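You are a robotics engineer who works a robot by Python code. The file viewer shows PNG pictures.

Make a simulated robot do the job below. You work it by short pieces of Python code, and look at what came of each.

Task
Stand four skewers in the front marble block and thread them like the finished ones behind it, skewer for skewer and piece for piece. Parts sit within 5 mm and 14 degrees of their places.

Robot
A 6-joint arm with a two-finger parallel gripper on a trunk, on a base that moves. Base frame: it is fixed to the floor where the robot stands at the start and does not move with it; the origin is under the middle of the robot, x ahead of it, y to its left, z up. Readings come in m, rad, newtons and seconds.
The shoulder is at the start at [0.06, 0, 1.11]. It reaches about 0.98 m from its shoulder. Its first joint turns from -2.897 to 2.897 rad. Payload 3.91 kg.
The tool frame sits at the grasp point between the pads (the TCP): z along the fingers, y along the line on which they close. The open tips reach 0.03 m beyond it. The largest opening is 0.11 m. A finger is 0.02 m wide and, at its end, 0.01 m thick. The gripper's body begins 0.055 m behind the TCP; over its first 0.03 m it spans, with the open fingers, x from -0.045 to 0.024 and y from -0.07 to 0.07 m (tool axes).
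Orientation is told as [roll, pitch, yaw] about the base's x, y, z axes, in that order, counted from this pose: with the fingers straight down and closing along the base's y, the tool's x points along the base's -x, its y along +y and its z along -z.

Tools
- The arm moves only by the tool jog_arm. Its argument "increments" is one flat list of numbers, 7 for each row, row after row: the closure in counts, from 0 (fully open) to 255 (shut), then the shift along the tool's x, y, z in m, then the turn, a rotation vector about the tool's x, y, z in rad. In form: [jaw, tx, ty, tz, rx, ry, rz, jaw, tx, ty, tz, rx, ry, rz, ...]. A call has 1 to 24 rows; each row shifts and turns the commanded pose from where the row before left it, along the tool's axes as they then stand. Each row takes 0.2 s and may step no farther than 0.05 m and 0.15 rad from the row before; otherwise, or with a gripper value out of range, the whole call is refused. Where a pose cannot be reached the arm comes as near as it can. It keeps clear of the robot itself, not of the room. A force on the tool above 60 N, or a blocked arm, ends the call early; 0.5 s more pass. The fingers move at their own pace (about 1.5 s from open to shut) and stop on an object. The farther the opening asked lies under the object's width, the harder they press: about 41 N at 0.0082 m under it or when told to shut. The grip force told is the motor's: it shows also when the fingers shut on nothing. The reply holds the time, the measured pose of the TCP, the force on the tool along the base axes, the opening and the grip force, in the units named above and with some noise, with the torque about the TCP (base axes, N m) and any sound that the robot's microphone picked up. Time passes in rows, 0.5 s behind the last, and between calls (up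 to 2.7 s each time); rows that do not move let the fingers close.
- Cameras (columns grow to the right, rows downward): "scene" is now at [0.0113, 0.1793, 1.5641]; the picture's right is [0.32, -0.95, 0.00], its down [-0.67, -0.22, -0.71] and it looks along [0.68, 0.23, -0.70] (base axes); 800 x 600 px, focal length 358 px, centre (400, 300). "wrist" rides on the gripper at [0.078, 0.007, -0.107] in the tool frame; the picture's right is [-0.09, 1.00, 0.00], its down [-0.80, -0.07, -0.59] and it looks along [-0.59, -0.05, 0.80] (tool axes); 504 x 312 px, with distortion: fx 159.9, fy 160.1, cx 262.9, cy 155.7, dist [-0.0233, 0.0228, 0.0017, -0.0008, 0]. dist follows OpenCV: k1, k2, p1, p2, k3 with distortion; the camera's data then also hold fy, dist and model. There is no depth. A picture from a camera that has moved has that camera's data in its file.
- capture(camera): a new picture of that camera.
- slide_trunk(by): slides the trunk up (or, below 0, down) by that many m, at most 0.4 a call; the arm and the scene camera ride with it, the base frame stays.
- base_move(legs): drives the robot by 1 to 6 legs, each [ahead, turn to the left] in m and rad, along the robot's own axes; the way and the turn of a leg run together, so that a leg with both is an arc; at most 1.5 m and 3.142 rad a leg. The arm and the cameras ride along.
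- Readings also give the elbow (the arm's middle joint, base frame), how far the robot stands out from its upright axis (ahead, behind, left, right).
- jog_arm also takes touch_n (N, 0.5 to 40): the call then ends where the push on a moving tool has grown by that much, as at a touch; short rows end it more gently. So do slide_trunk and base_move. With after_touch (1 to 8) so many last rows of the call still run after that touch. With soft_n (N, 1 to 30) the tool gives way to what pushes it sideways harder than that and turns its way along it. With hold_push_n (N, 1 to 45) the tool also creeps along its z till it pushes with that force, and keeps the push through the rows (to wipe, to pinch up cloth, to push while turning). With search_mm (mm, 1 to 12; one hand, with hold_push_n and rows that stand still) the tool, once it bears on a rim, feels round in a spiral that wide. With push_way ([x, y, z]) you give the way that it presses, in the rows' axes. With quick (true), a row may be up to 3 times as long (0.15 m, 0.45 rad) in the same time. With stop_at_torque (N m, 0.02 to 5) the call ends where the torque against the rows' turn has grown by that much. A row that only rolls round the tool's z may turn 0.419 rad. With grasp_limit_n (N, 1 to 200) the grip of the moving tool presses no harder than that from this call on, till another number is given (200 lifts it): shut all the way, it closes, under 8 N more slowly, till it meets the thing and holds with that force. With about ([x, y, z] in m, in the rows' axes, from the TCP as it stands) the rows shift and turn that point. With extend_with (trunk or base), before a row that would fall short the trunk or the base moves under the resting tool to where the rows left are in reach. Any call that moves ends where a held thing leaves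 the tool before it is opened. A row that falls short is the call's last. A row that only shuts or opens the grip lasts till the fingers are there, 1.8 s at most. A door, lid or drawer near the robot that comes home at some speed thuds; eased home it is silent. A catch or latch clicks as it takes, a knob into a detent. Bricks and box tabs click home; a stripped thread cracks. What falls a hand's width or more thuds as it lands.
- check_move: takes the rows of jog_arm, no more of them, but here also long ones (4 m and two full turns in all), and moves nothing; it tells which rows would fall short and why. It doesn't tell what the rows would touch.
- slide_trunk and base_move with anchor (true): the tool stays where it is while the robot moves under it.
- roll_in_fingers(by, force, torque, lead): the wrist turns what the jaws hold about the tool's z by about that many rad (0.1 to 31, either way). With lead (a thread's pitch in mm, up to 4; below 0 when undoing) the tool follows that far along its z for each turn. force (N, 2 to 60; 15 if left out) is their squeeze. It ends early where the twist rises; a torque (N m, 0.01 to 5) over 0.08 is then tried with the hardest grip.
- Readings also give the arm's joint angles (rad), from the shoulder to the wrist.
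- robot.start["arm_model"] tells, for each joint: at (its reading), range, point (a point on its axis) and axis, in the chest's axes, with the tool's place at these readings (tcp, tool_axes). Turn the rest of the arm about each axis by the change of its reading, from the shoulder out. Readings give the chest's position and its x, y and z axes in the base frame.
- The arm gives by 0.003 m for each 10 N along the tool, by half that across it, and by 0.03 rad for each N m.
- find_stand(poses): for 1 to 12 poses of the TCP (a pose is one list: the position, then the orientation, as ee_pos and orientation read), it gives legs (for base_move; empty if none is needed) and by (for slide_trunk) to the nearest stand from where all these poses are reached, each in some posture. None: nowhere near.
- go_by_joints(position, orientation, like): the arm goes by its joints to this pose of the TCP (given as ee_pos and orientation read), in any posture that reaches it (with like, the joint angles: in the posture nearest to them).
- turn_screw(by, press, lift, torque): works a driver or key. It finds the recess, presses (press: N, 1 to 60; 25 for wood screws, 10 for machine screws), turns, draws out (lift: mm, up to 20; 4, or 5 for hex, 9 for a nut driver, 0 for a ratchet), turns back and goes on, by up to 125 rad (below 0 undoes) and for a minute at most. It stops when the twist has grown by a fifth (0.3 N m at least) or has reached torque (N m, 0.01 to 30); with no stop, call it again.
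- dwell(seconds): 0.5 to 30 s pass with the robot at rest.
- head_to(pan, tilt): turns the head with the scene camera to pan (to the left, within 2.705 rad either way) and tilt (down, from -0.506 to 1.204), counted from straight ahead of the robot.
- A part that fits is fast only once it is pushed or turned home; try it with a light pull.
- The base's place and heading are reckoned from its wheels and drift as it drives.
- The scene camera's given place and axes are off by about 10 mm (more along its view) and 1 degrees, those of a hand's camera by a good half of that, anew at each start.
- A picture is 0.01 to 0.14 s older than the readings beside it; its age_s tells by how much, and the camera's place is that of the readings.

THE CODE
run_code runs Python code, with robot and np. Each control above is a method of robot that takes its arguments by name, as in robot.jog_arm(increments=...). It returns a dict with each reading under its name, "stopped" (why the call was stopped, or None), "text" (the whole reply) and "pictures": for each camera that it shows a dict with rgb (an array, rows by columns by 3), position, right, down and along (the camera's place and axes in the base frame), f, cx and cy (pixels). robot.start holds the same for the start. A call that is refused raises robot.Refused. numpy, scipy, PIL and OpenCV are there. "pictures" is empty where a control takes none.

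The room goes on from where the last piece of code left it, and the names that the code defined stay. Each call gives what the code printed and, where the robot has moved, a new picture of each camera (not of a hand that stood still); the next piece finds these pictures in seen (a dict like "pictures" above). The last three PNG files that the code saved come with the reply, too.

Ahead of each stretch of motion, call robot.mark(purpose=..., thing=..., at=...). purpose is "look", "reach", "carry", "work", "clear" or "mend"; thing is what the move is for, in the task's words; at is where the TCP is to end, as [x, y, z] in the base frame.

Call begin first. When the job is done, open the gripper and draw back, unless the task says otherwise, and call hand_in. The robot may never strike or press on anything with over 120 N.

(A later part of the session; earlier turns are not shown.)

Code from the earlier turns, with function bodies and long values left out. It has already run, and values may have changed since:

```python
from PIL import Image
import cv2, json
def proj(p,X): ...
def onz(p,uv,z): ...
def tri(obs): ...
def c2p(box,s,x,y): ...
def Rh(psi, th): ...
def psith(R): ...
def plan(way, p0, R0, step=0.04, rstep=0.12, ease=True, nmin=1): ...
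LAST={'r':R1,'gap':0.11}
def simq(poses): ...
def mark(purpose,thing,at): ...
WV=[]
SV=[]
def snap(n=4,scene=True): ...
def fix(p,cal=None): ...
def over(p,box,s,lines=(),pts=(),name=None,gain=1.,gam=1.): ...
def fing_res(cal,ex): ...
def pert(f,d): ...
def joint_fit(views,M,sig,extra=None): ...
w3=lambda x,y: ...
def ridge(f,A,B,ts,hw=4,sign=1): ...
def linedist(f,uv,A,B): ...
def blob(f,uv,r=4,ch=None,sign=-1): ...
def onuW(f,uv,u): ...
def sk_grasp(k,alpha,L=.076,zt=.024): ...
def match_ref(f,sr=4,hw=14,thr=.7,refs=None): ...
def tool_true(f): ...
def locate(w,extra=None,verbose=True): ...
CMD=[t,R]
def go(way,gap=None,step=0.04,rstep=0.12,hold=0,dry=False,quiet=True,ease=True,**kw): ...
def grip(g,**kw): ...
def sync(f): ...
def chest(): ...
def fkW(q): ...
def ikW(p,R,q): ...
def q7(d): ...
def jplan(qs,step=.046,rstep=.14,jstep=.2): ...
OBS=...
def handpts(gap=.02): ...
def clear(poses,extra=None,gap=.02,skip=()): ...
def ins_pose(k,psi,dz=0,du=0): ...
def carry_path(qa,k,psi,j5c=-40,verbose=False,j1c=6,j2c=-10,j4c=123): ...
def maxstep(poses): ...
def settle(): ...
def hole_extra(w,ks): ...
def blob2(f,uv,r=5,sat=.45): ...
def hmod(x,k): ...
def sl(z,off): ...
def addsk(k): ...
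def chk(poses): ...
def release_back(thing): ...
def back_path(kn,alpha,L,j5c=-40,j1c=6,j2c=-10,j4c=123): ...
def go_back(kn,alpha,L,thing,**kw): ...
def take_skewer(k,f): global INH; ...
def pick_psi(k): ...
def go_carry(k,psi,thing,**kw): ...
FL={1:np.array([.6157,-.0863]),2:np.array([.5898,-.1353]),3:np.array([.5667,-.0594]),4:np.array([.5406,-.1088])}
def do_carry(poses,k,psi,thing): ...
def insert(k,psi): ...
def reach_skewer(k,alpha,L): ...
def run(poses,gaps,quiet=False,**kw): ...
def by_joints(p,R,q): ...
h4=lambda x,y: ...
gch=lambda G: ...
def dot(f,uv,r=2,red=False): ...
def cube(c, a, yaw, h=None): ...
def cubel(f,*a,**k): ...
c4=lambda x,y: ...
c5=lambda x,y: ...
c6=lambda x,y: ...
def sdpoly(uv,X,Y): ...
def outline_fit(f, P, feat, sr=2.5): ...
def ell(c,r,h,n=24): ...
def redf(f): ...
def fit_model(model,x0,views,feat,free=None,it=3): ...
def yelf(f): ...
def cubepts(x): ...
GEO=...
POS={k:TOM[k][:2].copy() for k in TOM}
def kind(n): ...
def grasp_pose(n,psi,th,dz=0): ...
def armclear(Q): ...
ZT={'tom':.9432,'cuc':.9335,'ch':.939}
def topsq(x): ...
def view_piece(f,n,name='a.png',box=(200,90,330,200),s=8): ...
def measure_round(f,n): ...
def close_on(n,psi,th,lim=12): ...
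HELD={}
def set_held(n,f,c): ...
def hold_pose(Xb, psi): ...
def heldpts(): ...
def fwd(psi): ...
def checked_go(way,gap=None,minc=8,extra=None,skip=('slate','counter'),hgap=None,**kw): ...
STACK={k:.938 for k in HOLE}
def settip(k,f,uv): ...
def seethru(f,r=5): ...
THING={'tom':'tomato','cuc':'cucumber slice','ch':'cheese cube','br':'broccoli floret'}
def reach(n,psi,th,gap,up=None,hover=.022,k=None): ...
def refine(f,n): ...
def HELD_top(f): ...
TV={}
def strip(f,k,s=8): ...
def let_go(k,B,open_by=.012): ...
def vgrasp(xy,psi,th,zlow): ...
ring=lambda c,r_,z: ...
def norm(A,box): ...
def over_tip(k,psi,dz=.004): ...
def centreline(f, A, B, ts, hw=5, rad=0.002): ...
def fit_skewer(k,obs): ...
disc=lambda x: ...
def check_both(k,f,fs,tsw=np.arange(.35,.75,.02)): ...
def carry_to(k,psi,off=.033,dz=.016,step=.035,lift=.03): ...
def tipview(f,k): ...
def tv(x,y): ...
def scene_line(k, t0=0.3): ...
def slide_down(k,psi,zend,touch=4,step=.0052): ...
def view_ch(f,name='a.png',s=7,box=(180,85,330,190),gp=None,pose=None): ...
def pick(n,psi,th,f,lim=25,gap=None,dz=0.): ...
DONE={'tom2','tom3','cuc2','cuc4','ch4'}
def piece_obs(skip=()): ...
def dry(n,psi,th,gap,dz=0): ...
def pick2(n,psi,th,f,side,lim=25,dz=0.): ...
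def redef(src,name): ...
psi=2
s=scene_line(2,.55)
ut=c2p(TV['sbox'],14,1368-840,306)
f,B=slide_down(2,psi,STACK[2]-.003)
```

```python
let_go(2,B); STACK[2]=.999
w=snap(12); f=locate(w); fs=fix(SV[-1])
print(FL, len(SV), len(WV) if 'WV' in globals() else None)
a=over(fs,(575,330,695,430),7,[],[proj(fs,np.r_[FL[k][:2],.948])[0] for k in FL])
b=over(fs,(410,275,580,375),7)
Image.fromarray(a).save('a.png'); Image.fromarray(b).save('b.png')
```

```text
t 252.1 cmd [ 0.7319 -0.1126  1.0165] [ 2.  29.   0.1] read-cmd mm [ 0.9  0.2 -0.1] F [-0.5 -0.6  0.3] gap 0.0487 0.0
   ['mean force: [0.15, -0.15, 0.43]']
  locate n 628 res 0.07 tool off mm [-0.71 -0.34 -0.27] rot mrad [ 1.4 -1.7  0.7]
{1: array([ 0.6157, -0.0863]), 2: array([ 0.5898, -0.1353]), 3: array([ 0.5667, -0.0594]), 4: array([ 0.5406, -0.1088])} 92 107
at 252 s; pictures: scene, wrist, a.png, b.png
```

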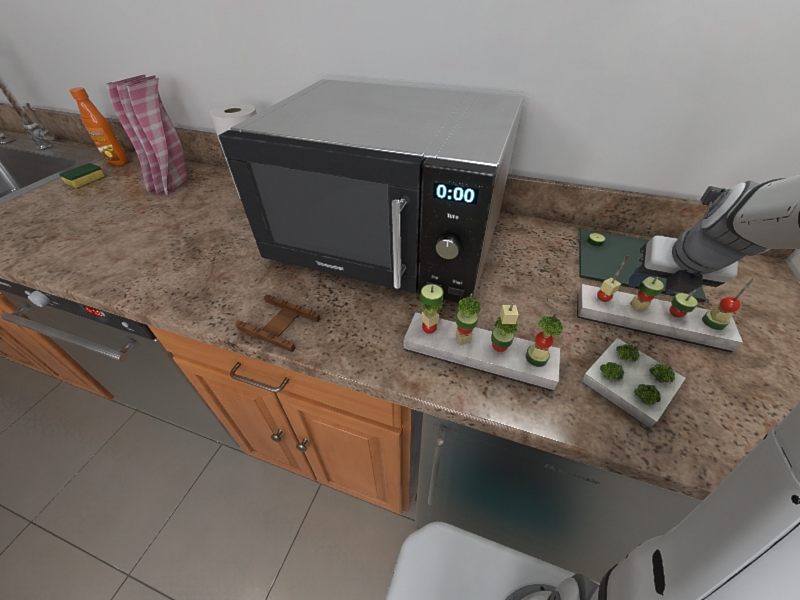

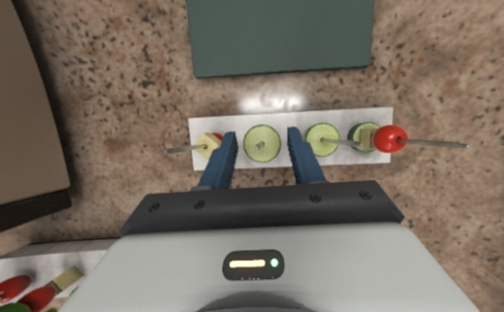

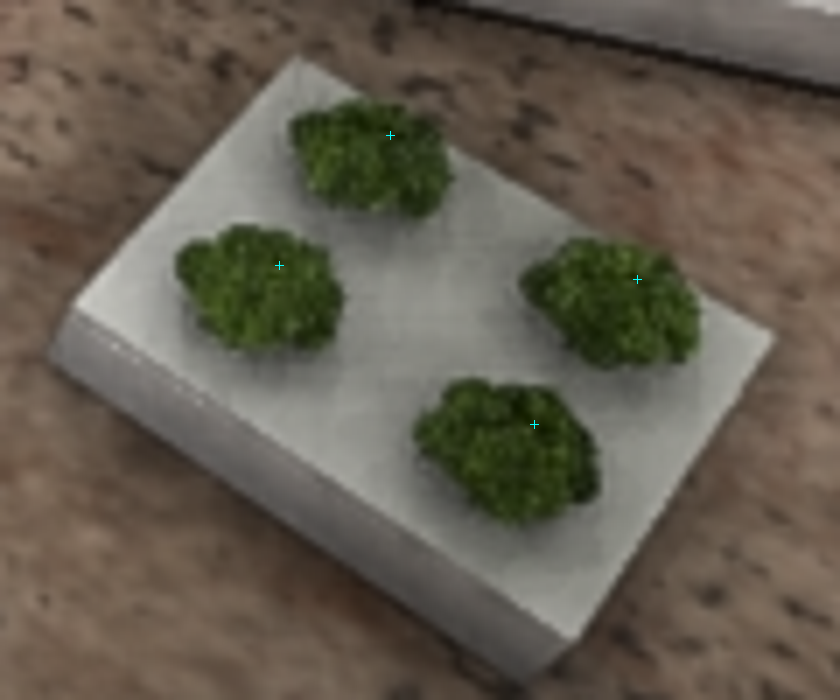

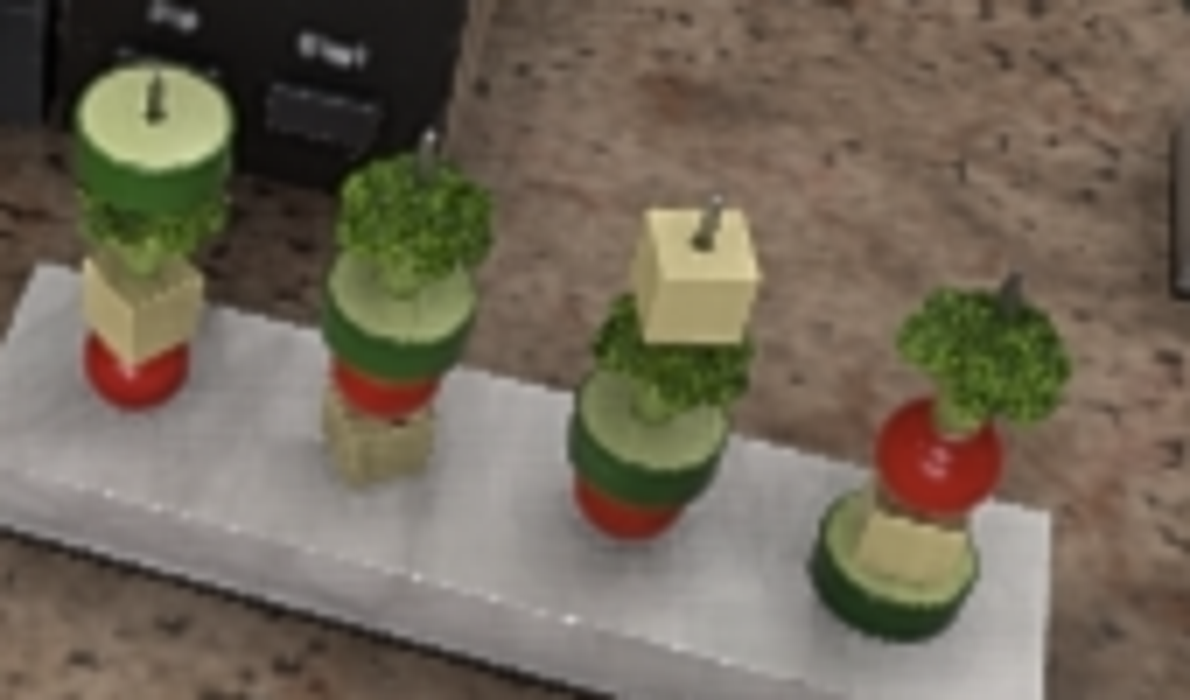

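```python
GEO['br']={'h':.019,'w':.034,'zc':.9385,'g':np.array([-.0045,0,.0274])}; ZT['br']=.948
for k in FL: POS['br%d'%k]=FL[k].copy()
for k,ps,t_ in ((4,17,30),(4,17,26),(4,10,30),(3,17,30),(2,17,30),(1,17,30),(2,10,30)):
    n_='br%d'%k; pg=grasp_pose(n_,ps,t_); R=Rh(ps,t_)
    way=[(CMD[0]+[-.03,0,.018],3,29),(pg+[.03,0,.055],ps,t_),(pg+[0,0,.022],ps,t_),(pg,ps,t_)]
    fine=plan(way,*CMD,.008,.04,False); Q=simq(fine)
    print(k,ps,t_,{a:b[0] for a,b in clear(fine,gap=.048,skip=('counter','fl%d'%k)).items() if b[0]<30},Q[-1].round(1),Q[:,2].max().round(),Q[:,4].min().round(),Q[:,5].max().round(),armclear([q7(q[:6]) for q in Q[::3]]),chk(plan(way,*CMD,.04,.12))[:60])
```

```text
4 17 30 {'holder': 1, 'fl2': 9, 'fl3': 6, 'sk3': 11, 'sk2': 16, 'sk1': 11} [ 25.6  -9.4 143.6  42.7  29.7 103.2   0.    1. ] 144.0 30.0 157.0 {} every row is in reach
4 17 26 {'holder': 2, 'fl2': 9, 'fl3': 5, 'sk3': 11, 'sk2': 16, 'sk1': 11} [ 23.6  -8.7 141.4  33.2  31.1 113.6   0.    1. ] 141.0 31.0 157.0 {} every row is in reach
4 10 30 {'holder': 1, 'fl2': 13, 'fl3': 1, 'sk3': 11, 'sk2': 16, 'sk1': 11} [ 23.2 -10.7 144.7  39.2  25.3 114.4   0.    1. ] 145.0 25.0 157.0 {} every row is in reach
3 17 30 {'holder': 1, 'fl1': 9, 'fl2': 18, 'fl4': 6, 'sk3': 11, 'sk2': 16, 'sk1': 11} [ 13.8  -8.2 142.4  38.3  24.  117.3   0.    1. ] 142.0 24.0 157.0 {} every row is in reach
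2 17 30 {'holder': 1, 'fl1': 6, 'fl3': 24, 'fl4': 9, 'sk3': 11, 'sk2': 16, 'sk1': 11} [ 26.1  -1.5 135.6  42.8  29.9 102.6   0.    1. ] 136.0 30.0 157.0 {} every row is in reach
1 17 30 {'holder': 1, 'fl2': 6, 'fl3': 9, 'sk3': 11, 'sk2': 16, 'sk1': 11} [ 16.4  -0.5 134.6  39.4  25.4 114.1   0.    1. ] 135.0 25.0 157.0 {} every row is in reach
2 10 30 {'holder': 1, 'fl1': 1, 'fl3': 21, 'fl4': 11, 'sk3': 11, 'sk2': 16, 'sk1': 11} [ 24.2  -2.6 136.8  40.   25.6 112.8   0.    1. ] 137.0 26.0 157.0 {} every row is in reach
at 252 s; pictures: scene, wrist
```

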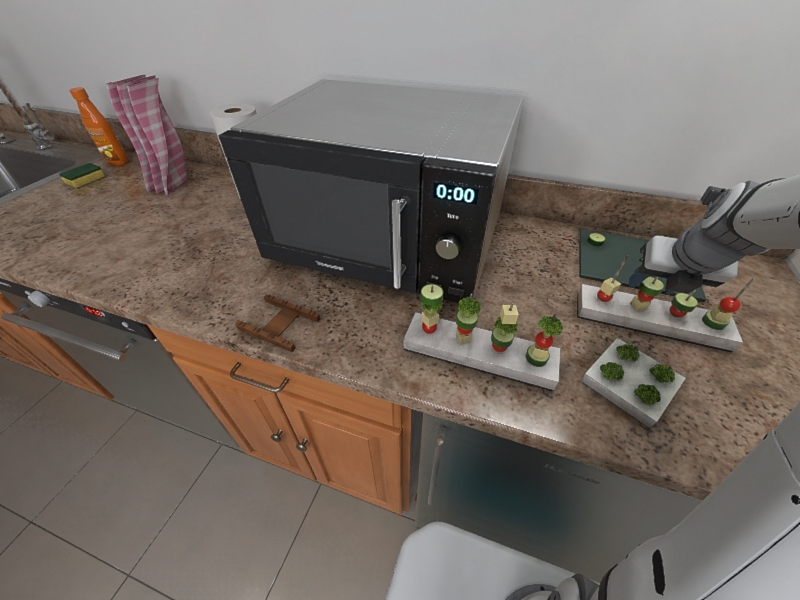

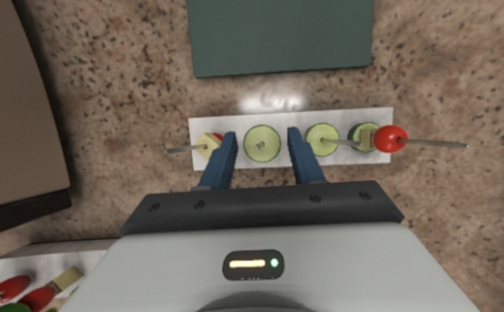

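```python
def reach_br(n,psi,th,gap,hover=.024,k=None,back=.03,up=.018):
    pg=grasp_pose(n,psi,th); a=psith(CMD[1]); p=CMD[0].copy(); hv=pg+[0,0,hover]
    mark('reach',THING['br'],pg)
    p1=p-fwd(a[0])*back+[0,0,up]
    way=[(p1,a[0],a[1]),(np.r_[hv[:2]+(p1-hv)[:2]*.3,hv[2]+.03],psi+(a[0]-psi)*.25,th),(hv,psi,th)]
    poses=plan(way,*CMD,.04,.12); fine=plan(way,*CMD,.006,.03,False); Q=simq(fine); g0=LAST['gap']
    cl=clear(fine,gap=max(g0,gap),skip=('slate','counter','blk')); ca=armclear([q7(q[:6]) for q in Q[::3]])
    print('  clear',cl,ca,'j7max',Q[:,5].max().round(1),'j4',Q[:,2].min().round(),Q[:,2].max().round(),'j6min',Q[:,4].min().round(),len(poses))
    assert min([v[0] for v in cl.values()]+[99])>=4 and min([v[0] for v in ca.values()]+[99])>=12 and Q[:,5].max()<170 and Q[:,6].max()<.5
    assert chk(poses).startswith('every'),chk(poses)
    gaps=[g0 if i<3 else gap for i in range(len(poses))]
    r=run(poses+[poses[-1]]*2,gaps+[gap]*2,True); assert not r['stopped']
    w=snap(10); f=locate(w); sync(f); return f
n='br1'; psi=17; th=30
f=reach_br(n,psi,th,LAST['gap'])
c=proj(f,np.r_[POS[n],.945])[0].astype(int)
Image.fromarray(over(f,(c[0]-80,c[1]-55,c[0]+80,c[1]+55),8,[],[proj(f,np.r_[FL[k],.948])[0] for k in FL])).save('a.png')
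```

```text
clear {'holder': (25, 25), 'fl1': (9, 25), 'fl2': (17, 25), 'fl3': (20, 25), 'sk3': (11, 1), 'sk2': (17, 2), 'sk1': (11, 0)} {} j7max 157.5 j4 111.0 133.0 j6min 29.0 5
  t 253.6 cmd [ 0.6063 -0.0892  0.9885] [17. 30.  0.] read-cmd mm [-1.   1.8  1.2] F [ 0.  -0.9 -0.3] gap 0.0487 0.0
   ['mean force: [-0.43, -0.06, -0.29]']
  locate n 204 res 0.07 tool off mm [ 0.3  -1.99 -0.39] rot mrad [-0.  -3.5  2.5]
  sync mm [-0.74 -0.22  0.82] mrad [ 3.4  1.9 -9.8]
at 254 s; pictures: scene, wrist, a.png
```

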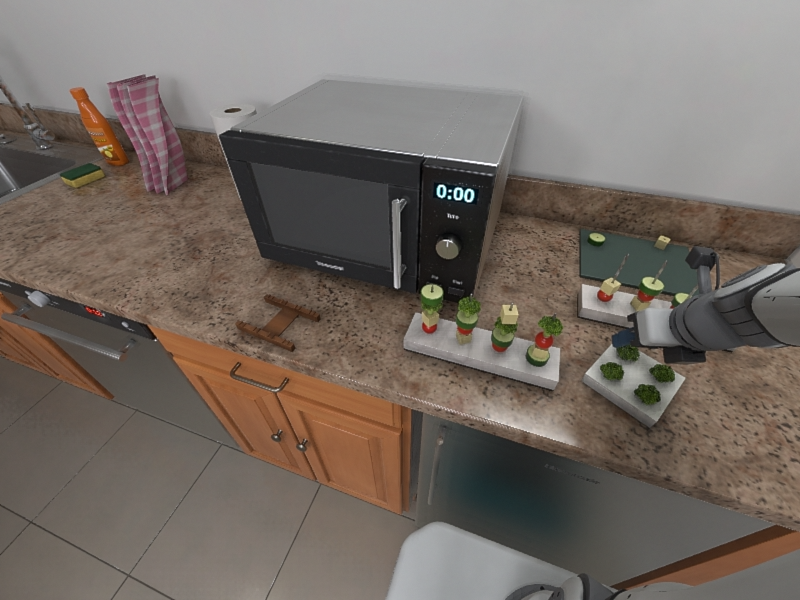

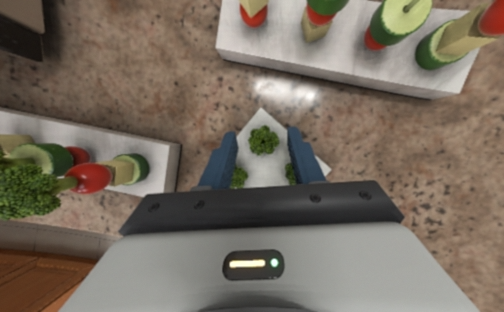

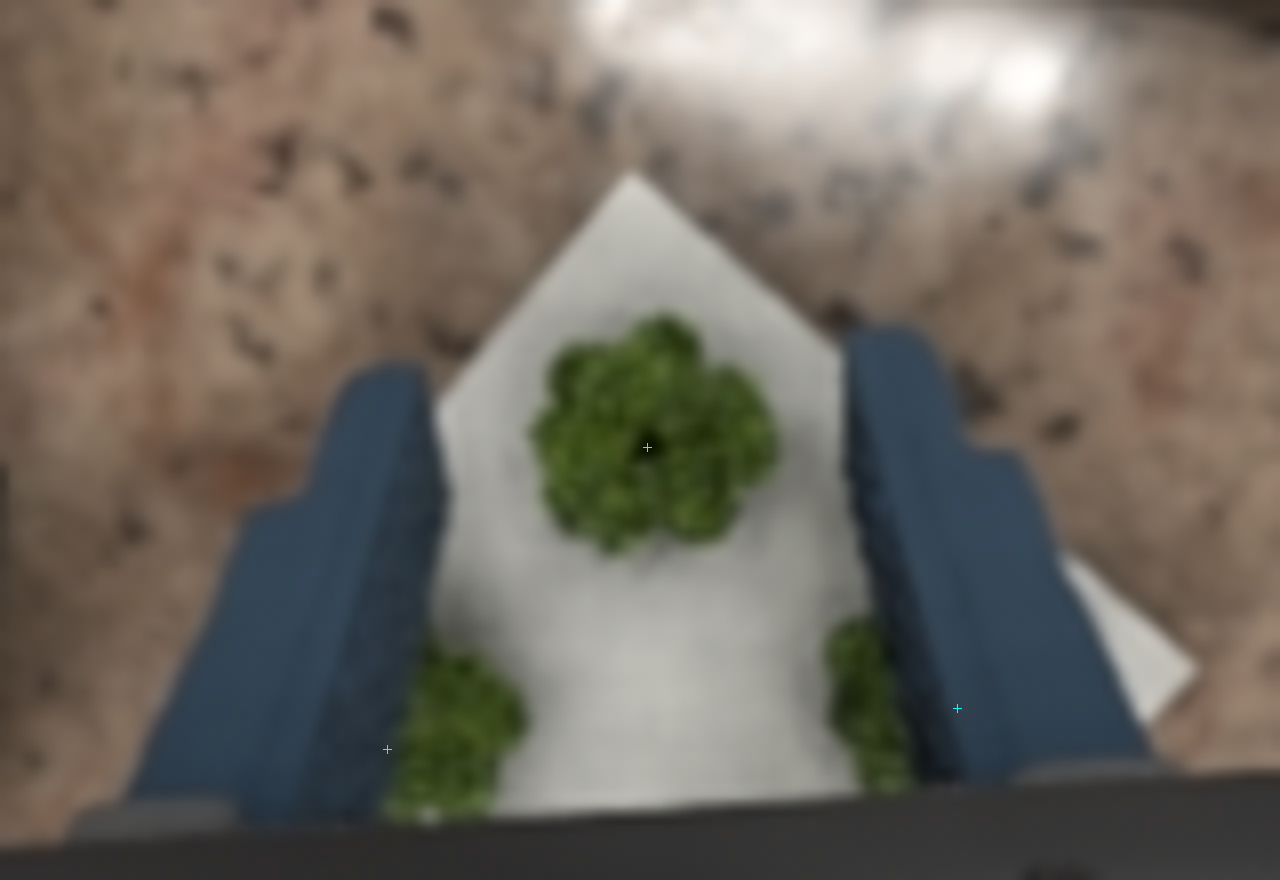

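```python
box=(c[0]-80,c[1]-55,c[0]+80,c[1]+55)
print(tri([(f,c2p(box,8,631,168)),(fs,c2p((575,330,695,430),7,297,54))]))
print(tri([(f,c2p(box,8,1199,668)),(fs,c2p((575,330,695,430),7,777,335))]))
def hole_px(f,X,r=3):
    u=proj(f,X)[0]; g=cv2.GaussianBlur(f['rgb'][...,1].astype(float),(0,0),1.0)
    x0,y0=int(round(u[0])),int(round(u[1])); win=g[y0-r:y0+r+1,x0-r:x0+r+1]; j,i=np.unravel_index(win.argmin(),win.shape); x1,y1=x0-r+i,y0-r+j
    w_=g[y1-2:y1+3,x1-2:x1+3]; w_=np.clip(np.percentile(w_,60)-w_,0,None); yy,xx=np.mgrid[-2:3,-2:3]
    return np.array([x1+(w_*xx).sum()/w_.sum(),y1+(w_*yy).sum()/w_.sum()])
u=hole_px(f,np.r_[POS[n],.945]); print(u,onz(f,u,.945),onz(f,u,.935),POS[n])
cc=proj(f,np.r_[POS[n],.945])[0].astype(int)
im=f['rgb'][cc[1]-22:cc[1]+22,cc[0]-22:cc[0]+22].astype(float)
Image.fromarray(cv2.resize(np.clip(im*2,0,255).astype(np.uint8),None,fx=18,fy=18,interpolation=cv2.INTER_CUBIC)).save('a.png')
Image.fromarray(over(f,(0,125,200,235),7)).save('b.png')
```

```text
(array([ 0.6541, -0.0748,  0.9296]), [array([0.1, 0.1]), array([-0.1, -0.1])])
(array([ 0.6003, -0.1737,  0.9297]), [array([0.1, 0. ]), array([-0.1, -0. ])])
[262.7053 141.3659] [ 0.6157 -0.0864  0.945 ] [ 0.6153 -0.086   0.935 ] [ 0.6157 -0.0863]
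at 254 s; pictures: a.png, b.png
```

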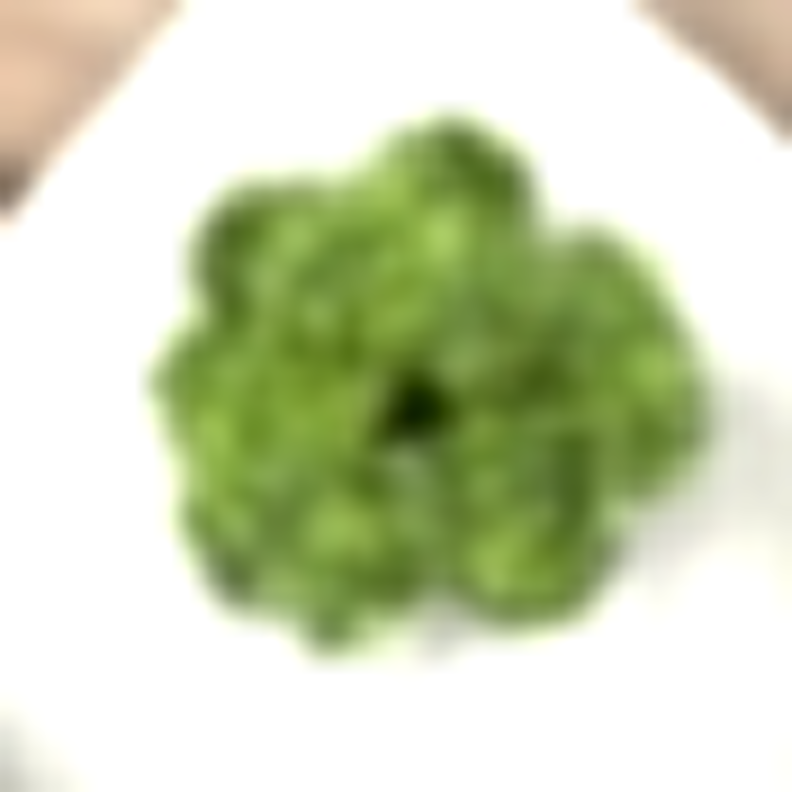

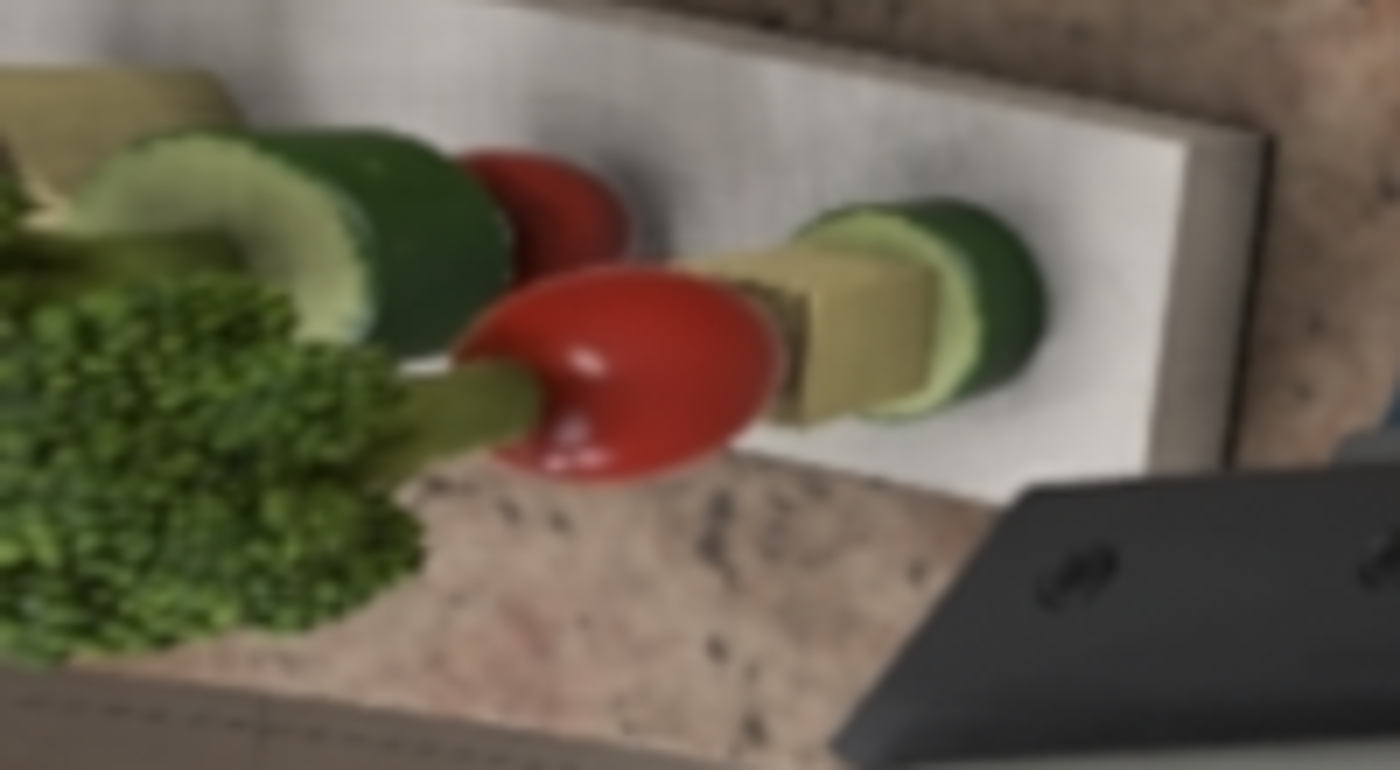

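```python
ZH=.943; OBS['holder']=(0.5,0.655,-0.175,-0.02,0.930); GEO['br']['zc']=.938
def refine_br(f,n):
    u=hole_px(f,np.r_[POS[n],ZH]); c=onz(f,u,ZH)[:2]; print('  refine',n,c,((c-POS[n])*1000).round(1),u.round(2)); POS[n]=c.copy(); return c
def brview(f,X,name='c.png',pts=()):
    cc=proj(f,X)[0].astype(int); g=dict(f); g['rgb']=np.clip(f['rgb'].astype(float)*1.5,0,255).astype(np.uint8)
    fs=fix(SV[-1]); cs=proj(fs,X)[0].astype(int); gs=dict(fs); gs['rgb']=np.clip(fs['rgb'].astype(float)*1.4,0,255).astype(np.uint8)
    Image.fromarray(np.hstack([over(g,(cc[0]-35,cc[1]-35,cc[0]+35,cc[1]+35),11,[],[proj(f,p)[0] for p in pts]),over(gs,(cs[0]-35,cs[1]-35,cs[0]+35,cs[1]+35),11,[],[proj(fs,p)[0] for p in pts])])).save(name)
def pick_br(n,psi,th,f,lim=20):
    refine_br(f,n); pg=grasp_pose(n,psi,th); R=Rh(psi,th)
    r=go([(pg+[0,0,.016],psi,th),(pg,psi,th)],step=.008,touch_n=3,ease=False); w=snap(4,False); f=locate(w); sync(f); refine_br(f,n)
    assert not r['stopped']
    pg=grasp_pose(n,psi,th)
    run([(pg,R),(pg,R)],[min(LAST['gap'],.04),0.0],True,grasp_limit_n=lim)
    w=snap(10); f=locate(w); sync(f); c=refine_br(f,n); set_held(n,f,c); HELD['b']=HELD['c']-HELD['ax']*.0245
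    brview(f,np.r_[c,ZH],pts=[np.r_[c,ZH]]); return f
f=pick_br(n,psi,th,f)
```

```text
refine br1 [ 0.6156 -0.0863] [-0.1 -0. ] [262.71 141.37]
  t 255.1 cmd [ 0.6062 -0.0892  0.964 ] [17. 30.  0.] read-cmd mm [ 0.3  1.2 -0.1] F [-0.9 -0.3 -0.4] gap 0.0487 0.1
  locate n 154 res 0.08 tool off mm [-0.28 -0.87 -0.01] rot mrad [ 0.9 -2.7  0.5]
  sync mm [ 0.03  0.35 -0.11] mrad [3.1 2.7 4.3]
  refine br1 [ 0.6157 -0.0862] [0.1 0.1] [261.88 142.81]
  t 256.2 cmd [ 0.6063 -0.089   0.964 ] [17. 30.  0.] read-cmd mm [-0.2  0.6  2.2] F [ 0.  -0.3  0.2] gap 0.0347 17.4
  locate n 154 res 0.08 tool off mm [ 0.35 -0.54 -1.93] rot mrad [ 0.2 -3.2  0.9]
  sync mm [0.12 0.05 0.24] mrad [-2.6  1.4  4.2]
  refine br1 [ 0.6155 -0.0861] [-0.2  0. ] [261.49 143.08]
  held [-0.0048 -0.0001  0.0275] 29.9
at 256 s; pictures: scene, wrist, c.png
```

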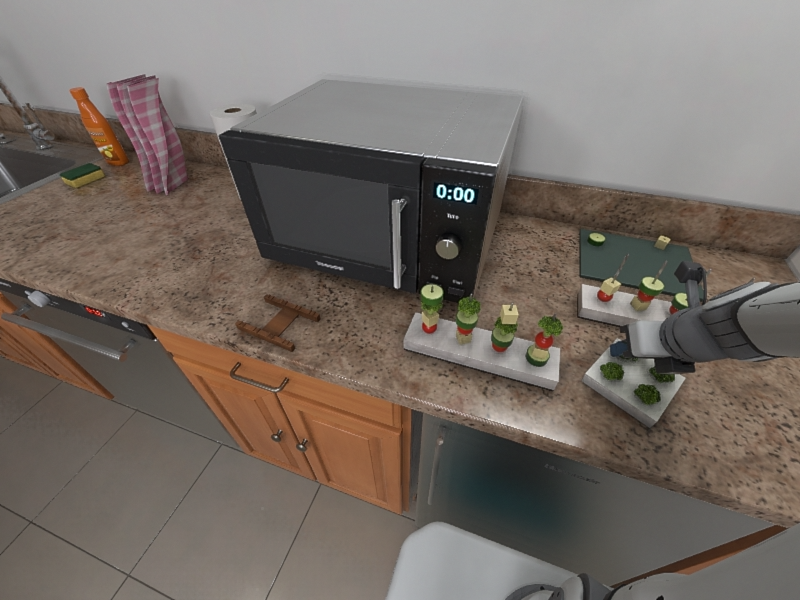

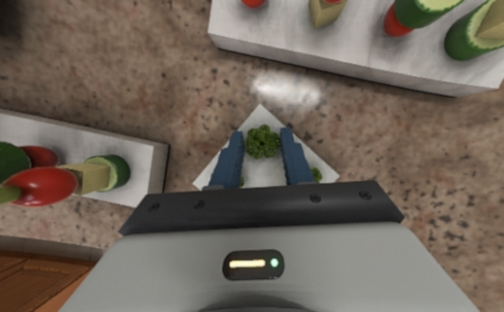

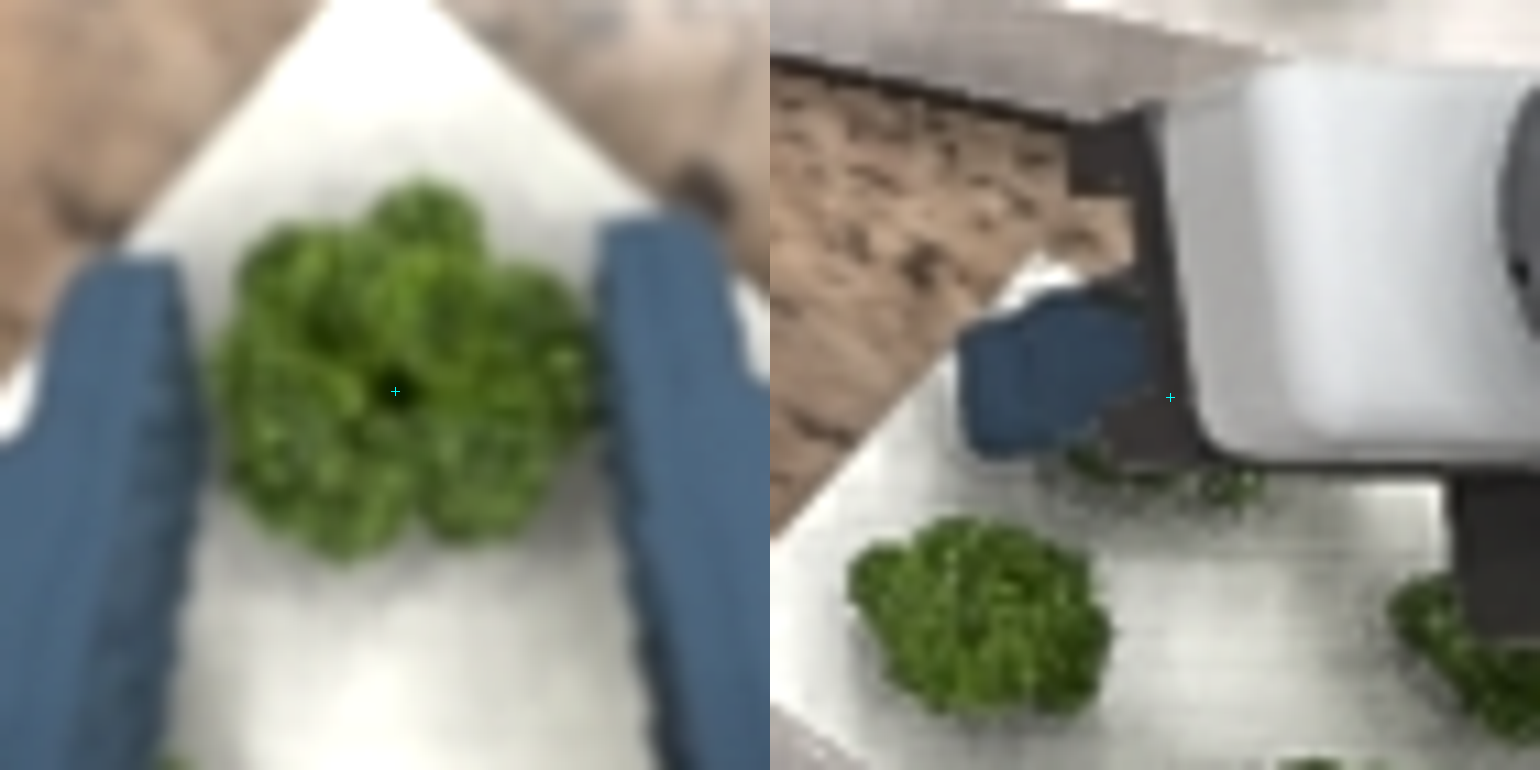

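```python
GEO['br']['w']=.036; HELD['w']=.036; OBS.pop('fl1'); DONE.add(n)
_heldpts0=heldpts
def heldpts():
    P=_heldpts0()
    if kind(HELD['n'])=='br': P=np.r_[P,[HELD['b']+d for d in ([.005,0,0],[-.005,0,0],[0,.005,0],[0,-.005,0])]]
    return P
psi=12
f=carry_to(1,psi,off=-.032,lift=.036); print(scene_line(1,.55))
t,R=tool_true(f); brview(f,t+R@HELD['c'],pts=[t+R@HELD['b'],t+R@(HELD['c']+HELD['ax']*.005)])
```

```text
clear {'sk2': (43, 25), 'sk1': (25, 25)} {} j7max 153.0 j4 107.0 134.0 j6min 27.0
  t 258.1 cmd [ 0.7016 -0.0619  1.1147] [12.  29.9  0. ] read-cmd mm [ 0.4  0.8 -0.3] F [ 1.3 -0.8 -0.6] gap 0.0347 17.9
   ['mean force: [0.62, 0.23, -0.38]']
  locate n 1183 res 0.06 tool off mm [ 0.05 -0.45 -0.26] rot mrad [ 1.6 -2.2 -0.3]
  sync mm [ 0.42  0.31 -0.56] mrad [ 1.3 -1.9  0.2]
  hole-tip mm [-30.8  -6.3  15.5]
(np.float64(0.6), array([0.31, 0.95]), 25)
at 258 s; pictures: scene, wrist, a.png, c.png
```

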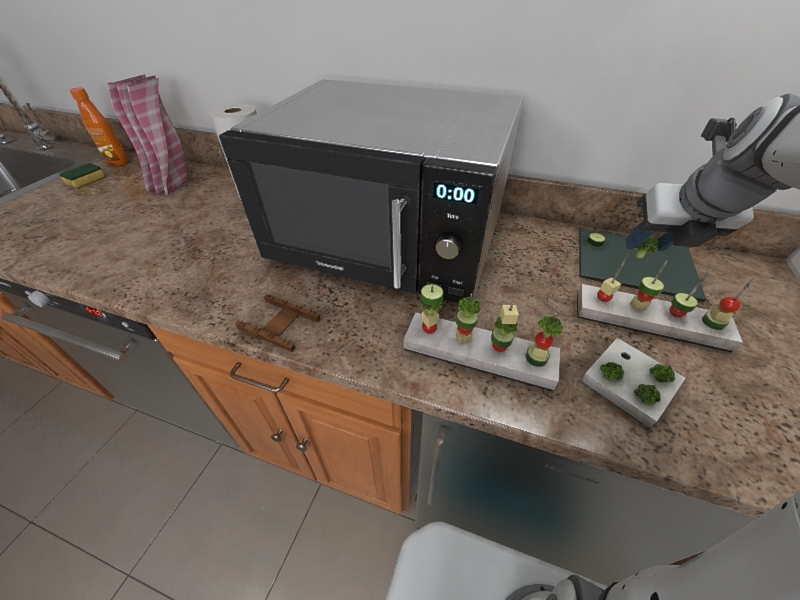

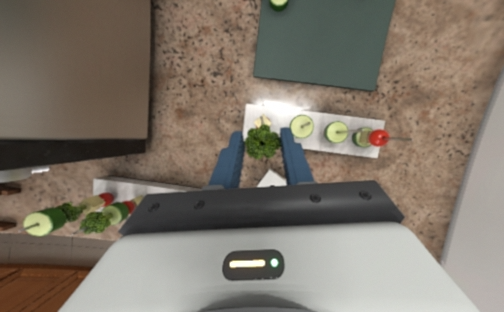

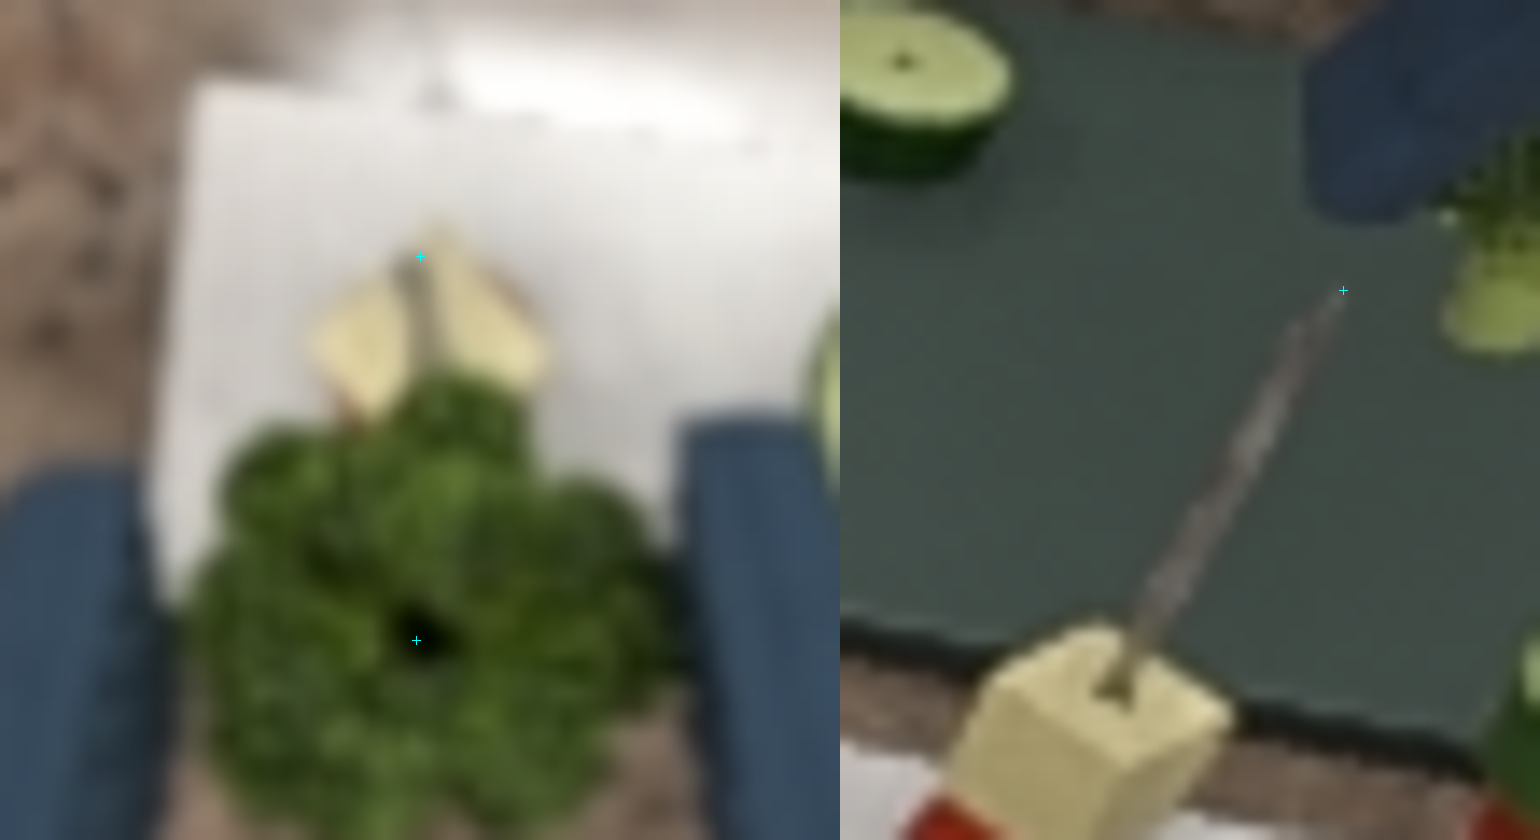

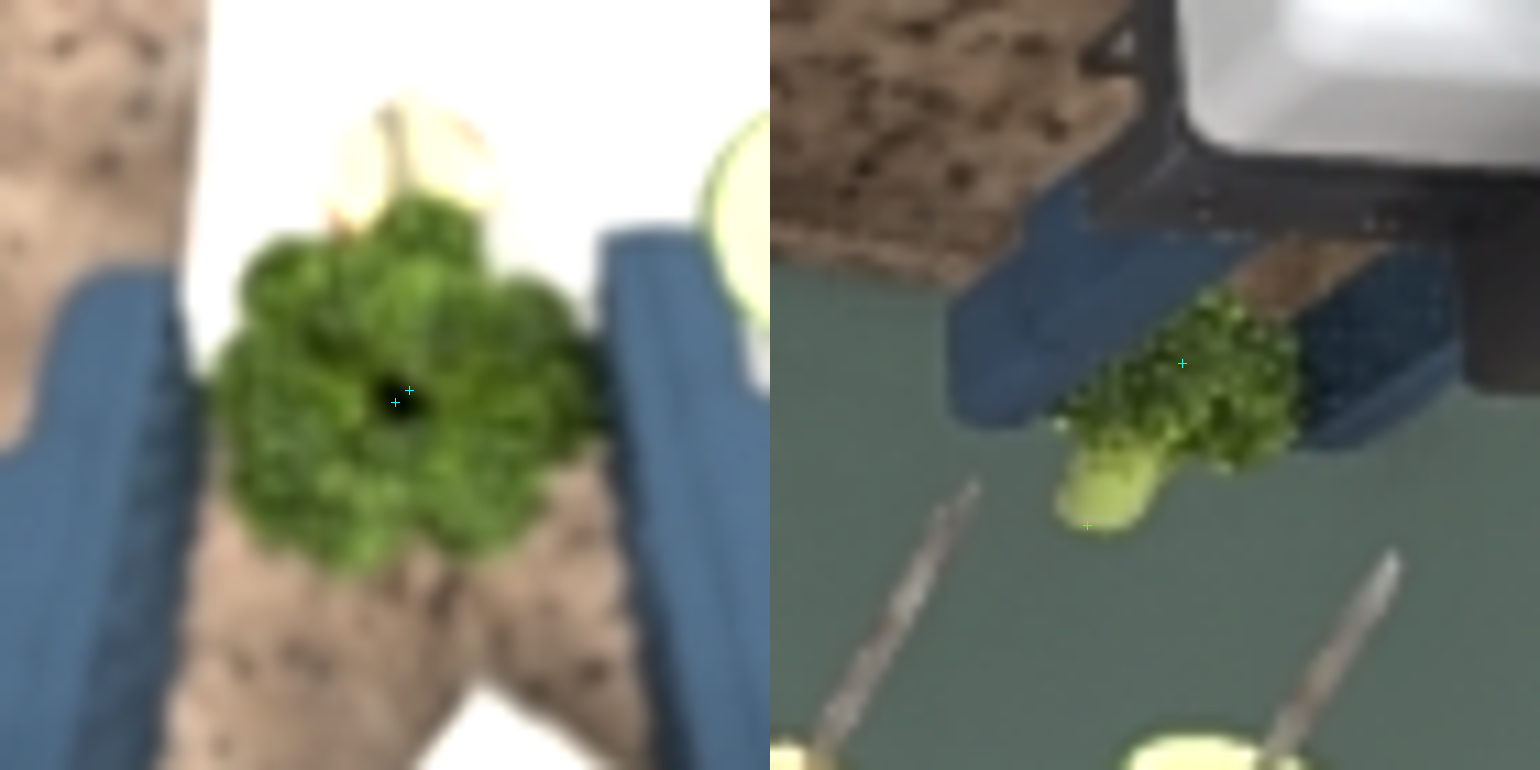

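```python
settip(1,f,tv(409,262)); print(scene_line(1,.55))
def stemview(f,L=None,r=.006,name='b.png'):
    fs=TV['fs']; t,R=tool_true(f); C=t+R@HELD['c']; B=t+R@HELD['b'] if L is None else C-R@HELD['ax']*L; cs=proj(fs,B)[0].astype(int)
    circ=lambda z:np.array([B+[r*np.cos(a),r*np.sin(a),z] for a in np.linspace(0,6.283,24)])
    gs=dict(fs); gs['rgb']=np.clip(fs['rgb'].astype(float)*1.4,0,255).astype(np.uint8)
    Image.fromarray(over(gs,(cs[0]-16,cs[1]-18,cs[0]+18,cs[1]+14),24,[],list(proj(fs,circ(0)))+list(proj(fs,circ(.008)))+[proj(fs,B)[0]])).save(name)
stemview(f,.021)
```

```text
tip 1 [ 0.7415 -0.0522  1.048 ] change [-0.7  0.9  0. ] lean [ 1.5 -1.9]
(np.float64(-0.05), array([0.31, 0.95]), 25)
at 258 s; pictures: b.png
```

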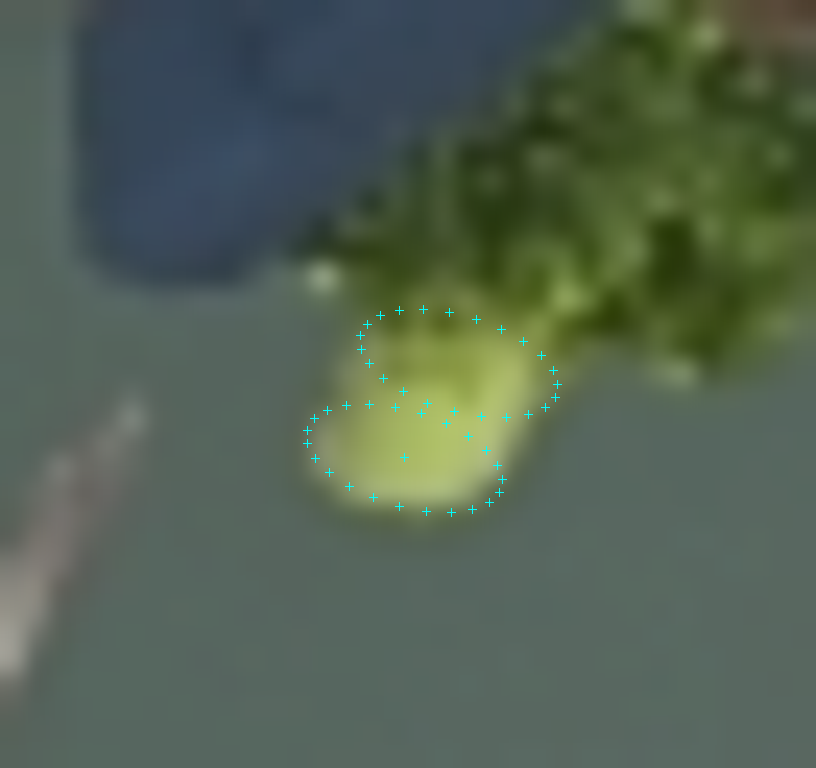

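```python
LST=.021; HELD['b']=HELD['c']-HELD['ax']*LST
fs=TV['fs']; u=dot(fs,proj(fs,np.r_[FL[1],.9297])[0],4); print('holder hole',onz(fs,u,.9297),POS['br1'])
f=over_tip(1,psi); print(scene_line(1,.55)); stemview(f)
```

```text
holder hole [ 0.6155 -0.0811  0.9297] [ 0.6155 -0.0861]
  t 259.1 cmd [ 0.7322 -0.0543  1.0992] [12.  29.9  0. ] read-cmd mm [-0.7  0.5  1.1] F [-0.   0.2 -0.3] gap 0.0347 17.4
   ['mean force: [0.51, -0.07, -0.01]']
  locate n 1205 res 0.06 tool off mm [ 0.61 -1.12 -0.5 ] rot mrad [ 0.3 -1.4  1.2]
  sync mm [-0.05 -0.58  0.59] mrad [ 1.1 -2.   1. ]
  hole-tip mm [ 0.  -0.5  4.6]
(np.float64(0.05), array([0.31, 0.95]), 25)
at 259 s; pictures: scene, wrist, a.png, b.png
```

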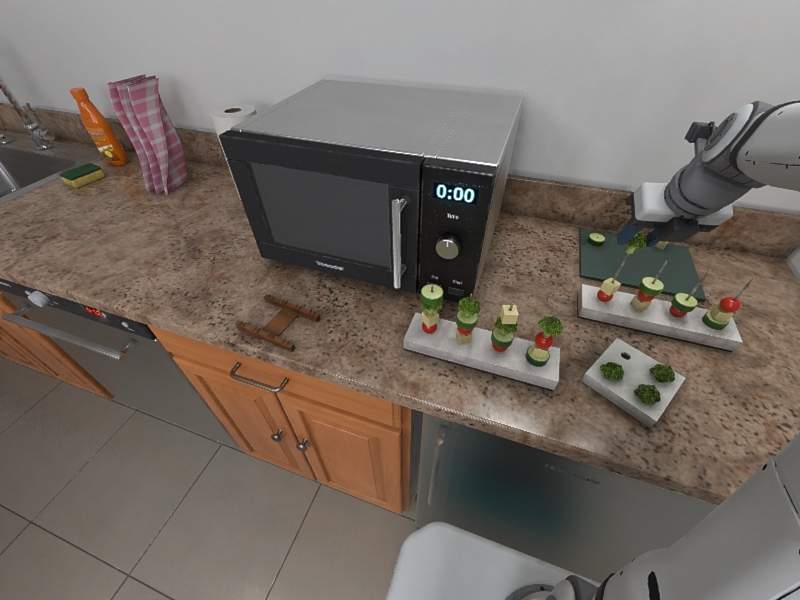

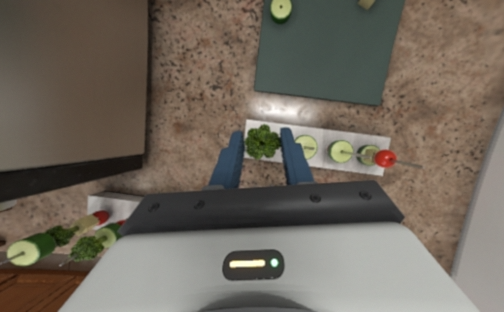

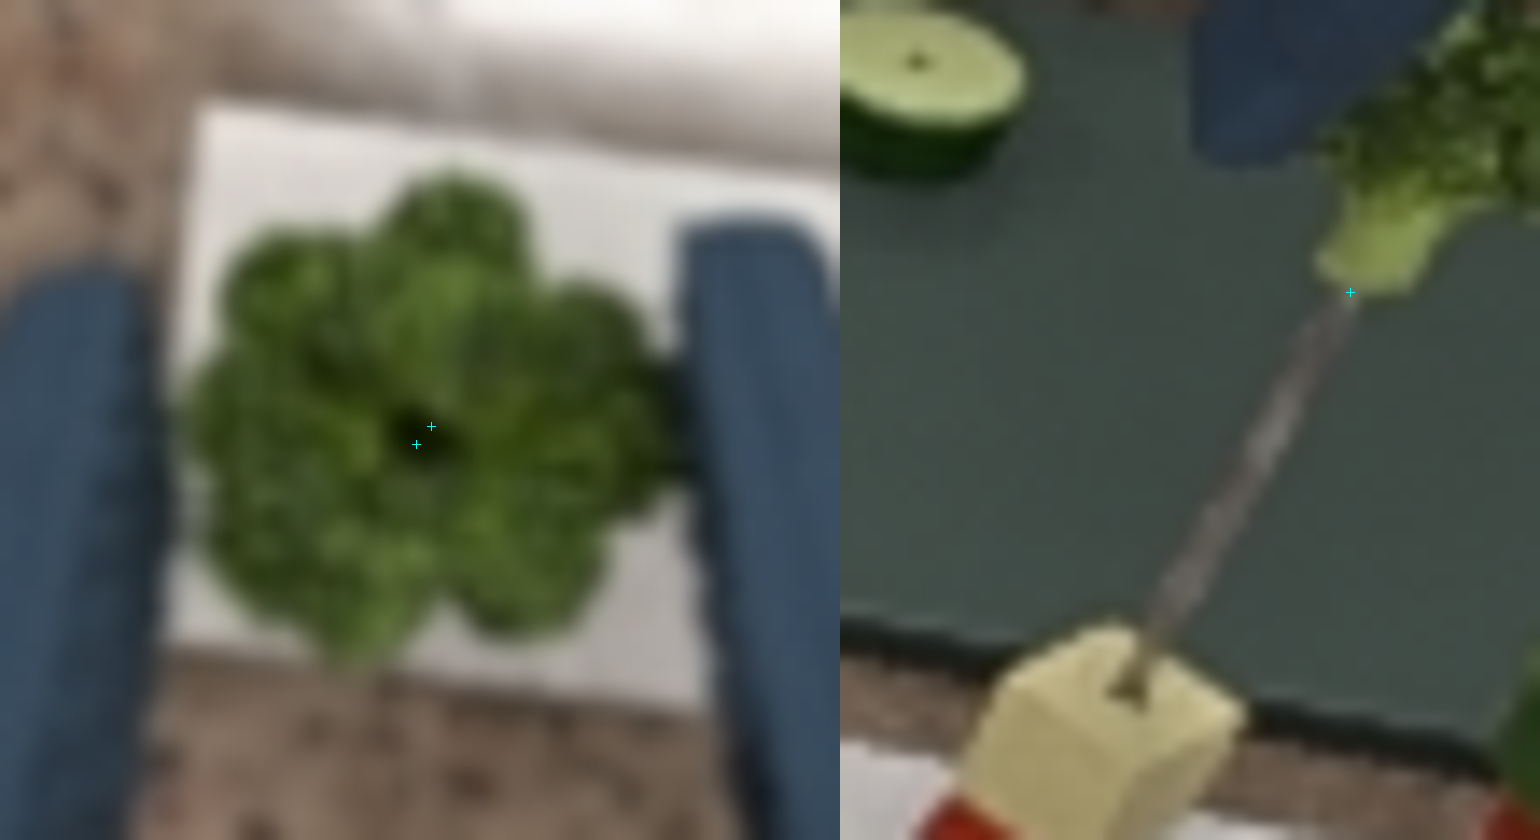

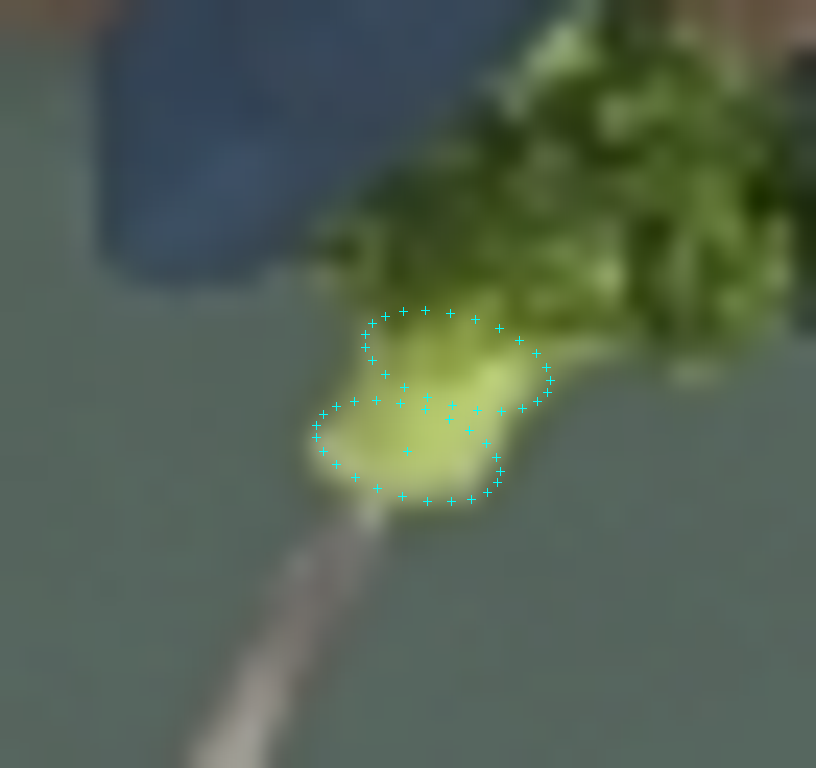

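```python
f,B=slide_down(1,psi,STACK[1]-.003)
```

```text
clear {'sk2': (14, 7)} j7 154.2
  STOP stopped in row 15: the force on the tool changed by as much as was ask
  t 262.8 cmd [ 0.7291 -0.0523  1.0317] [11.5 29.4 -0.1] read-cmd mm [0. 0. 0.] F [-0.4  0.   3.1] gap 0.0347 18.2
  locate n 470 res 0.07 tool off mm [ 0.63 -0.18 -0.5 ] rot mrad [ 0.1 -4.   0. ]
  sync mm [ 0.63 -0.18 -0.5 ] mrad [ 0.1 -4.   0. ]
  piece bottom [ 0.7388 -0.0505  0.9839] vs stack 0.984
at 263 s; pictures: scene, wrist, a.png
```

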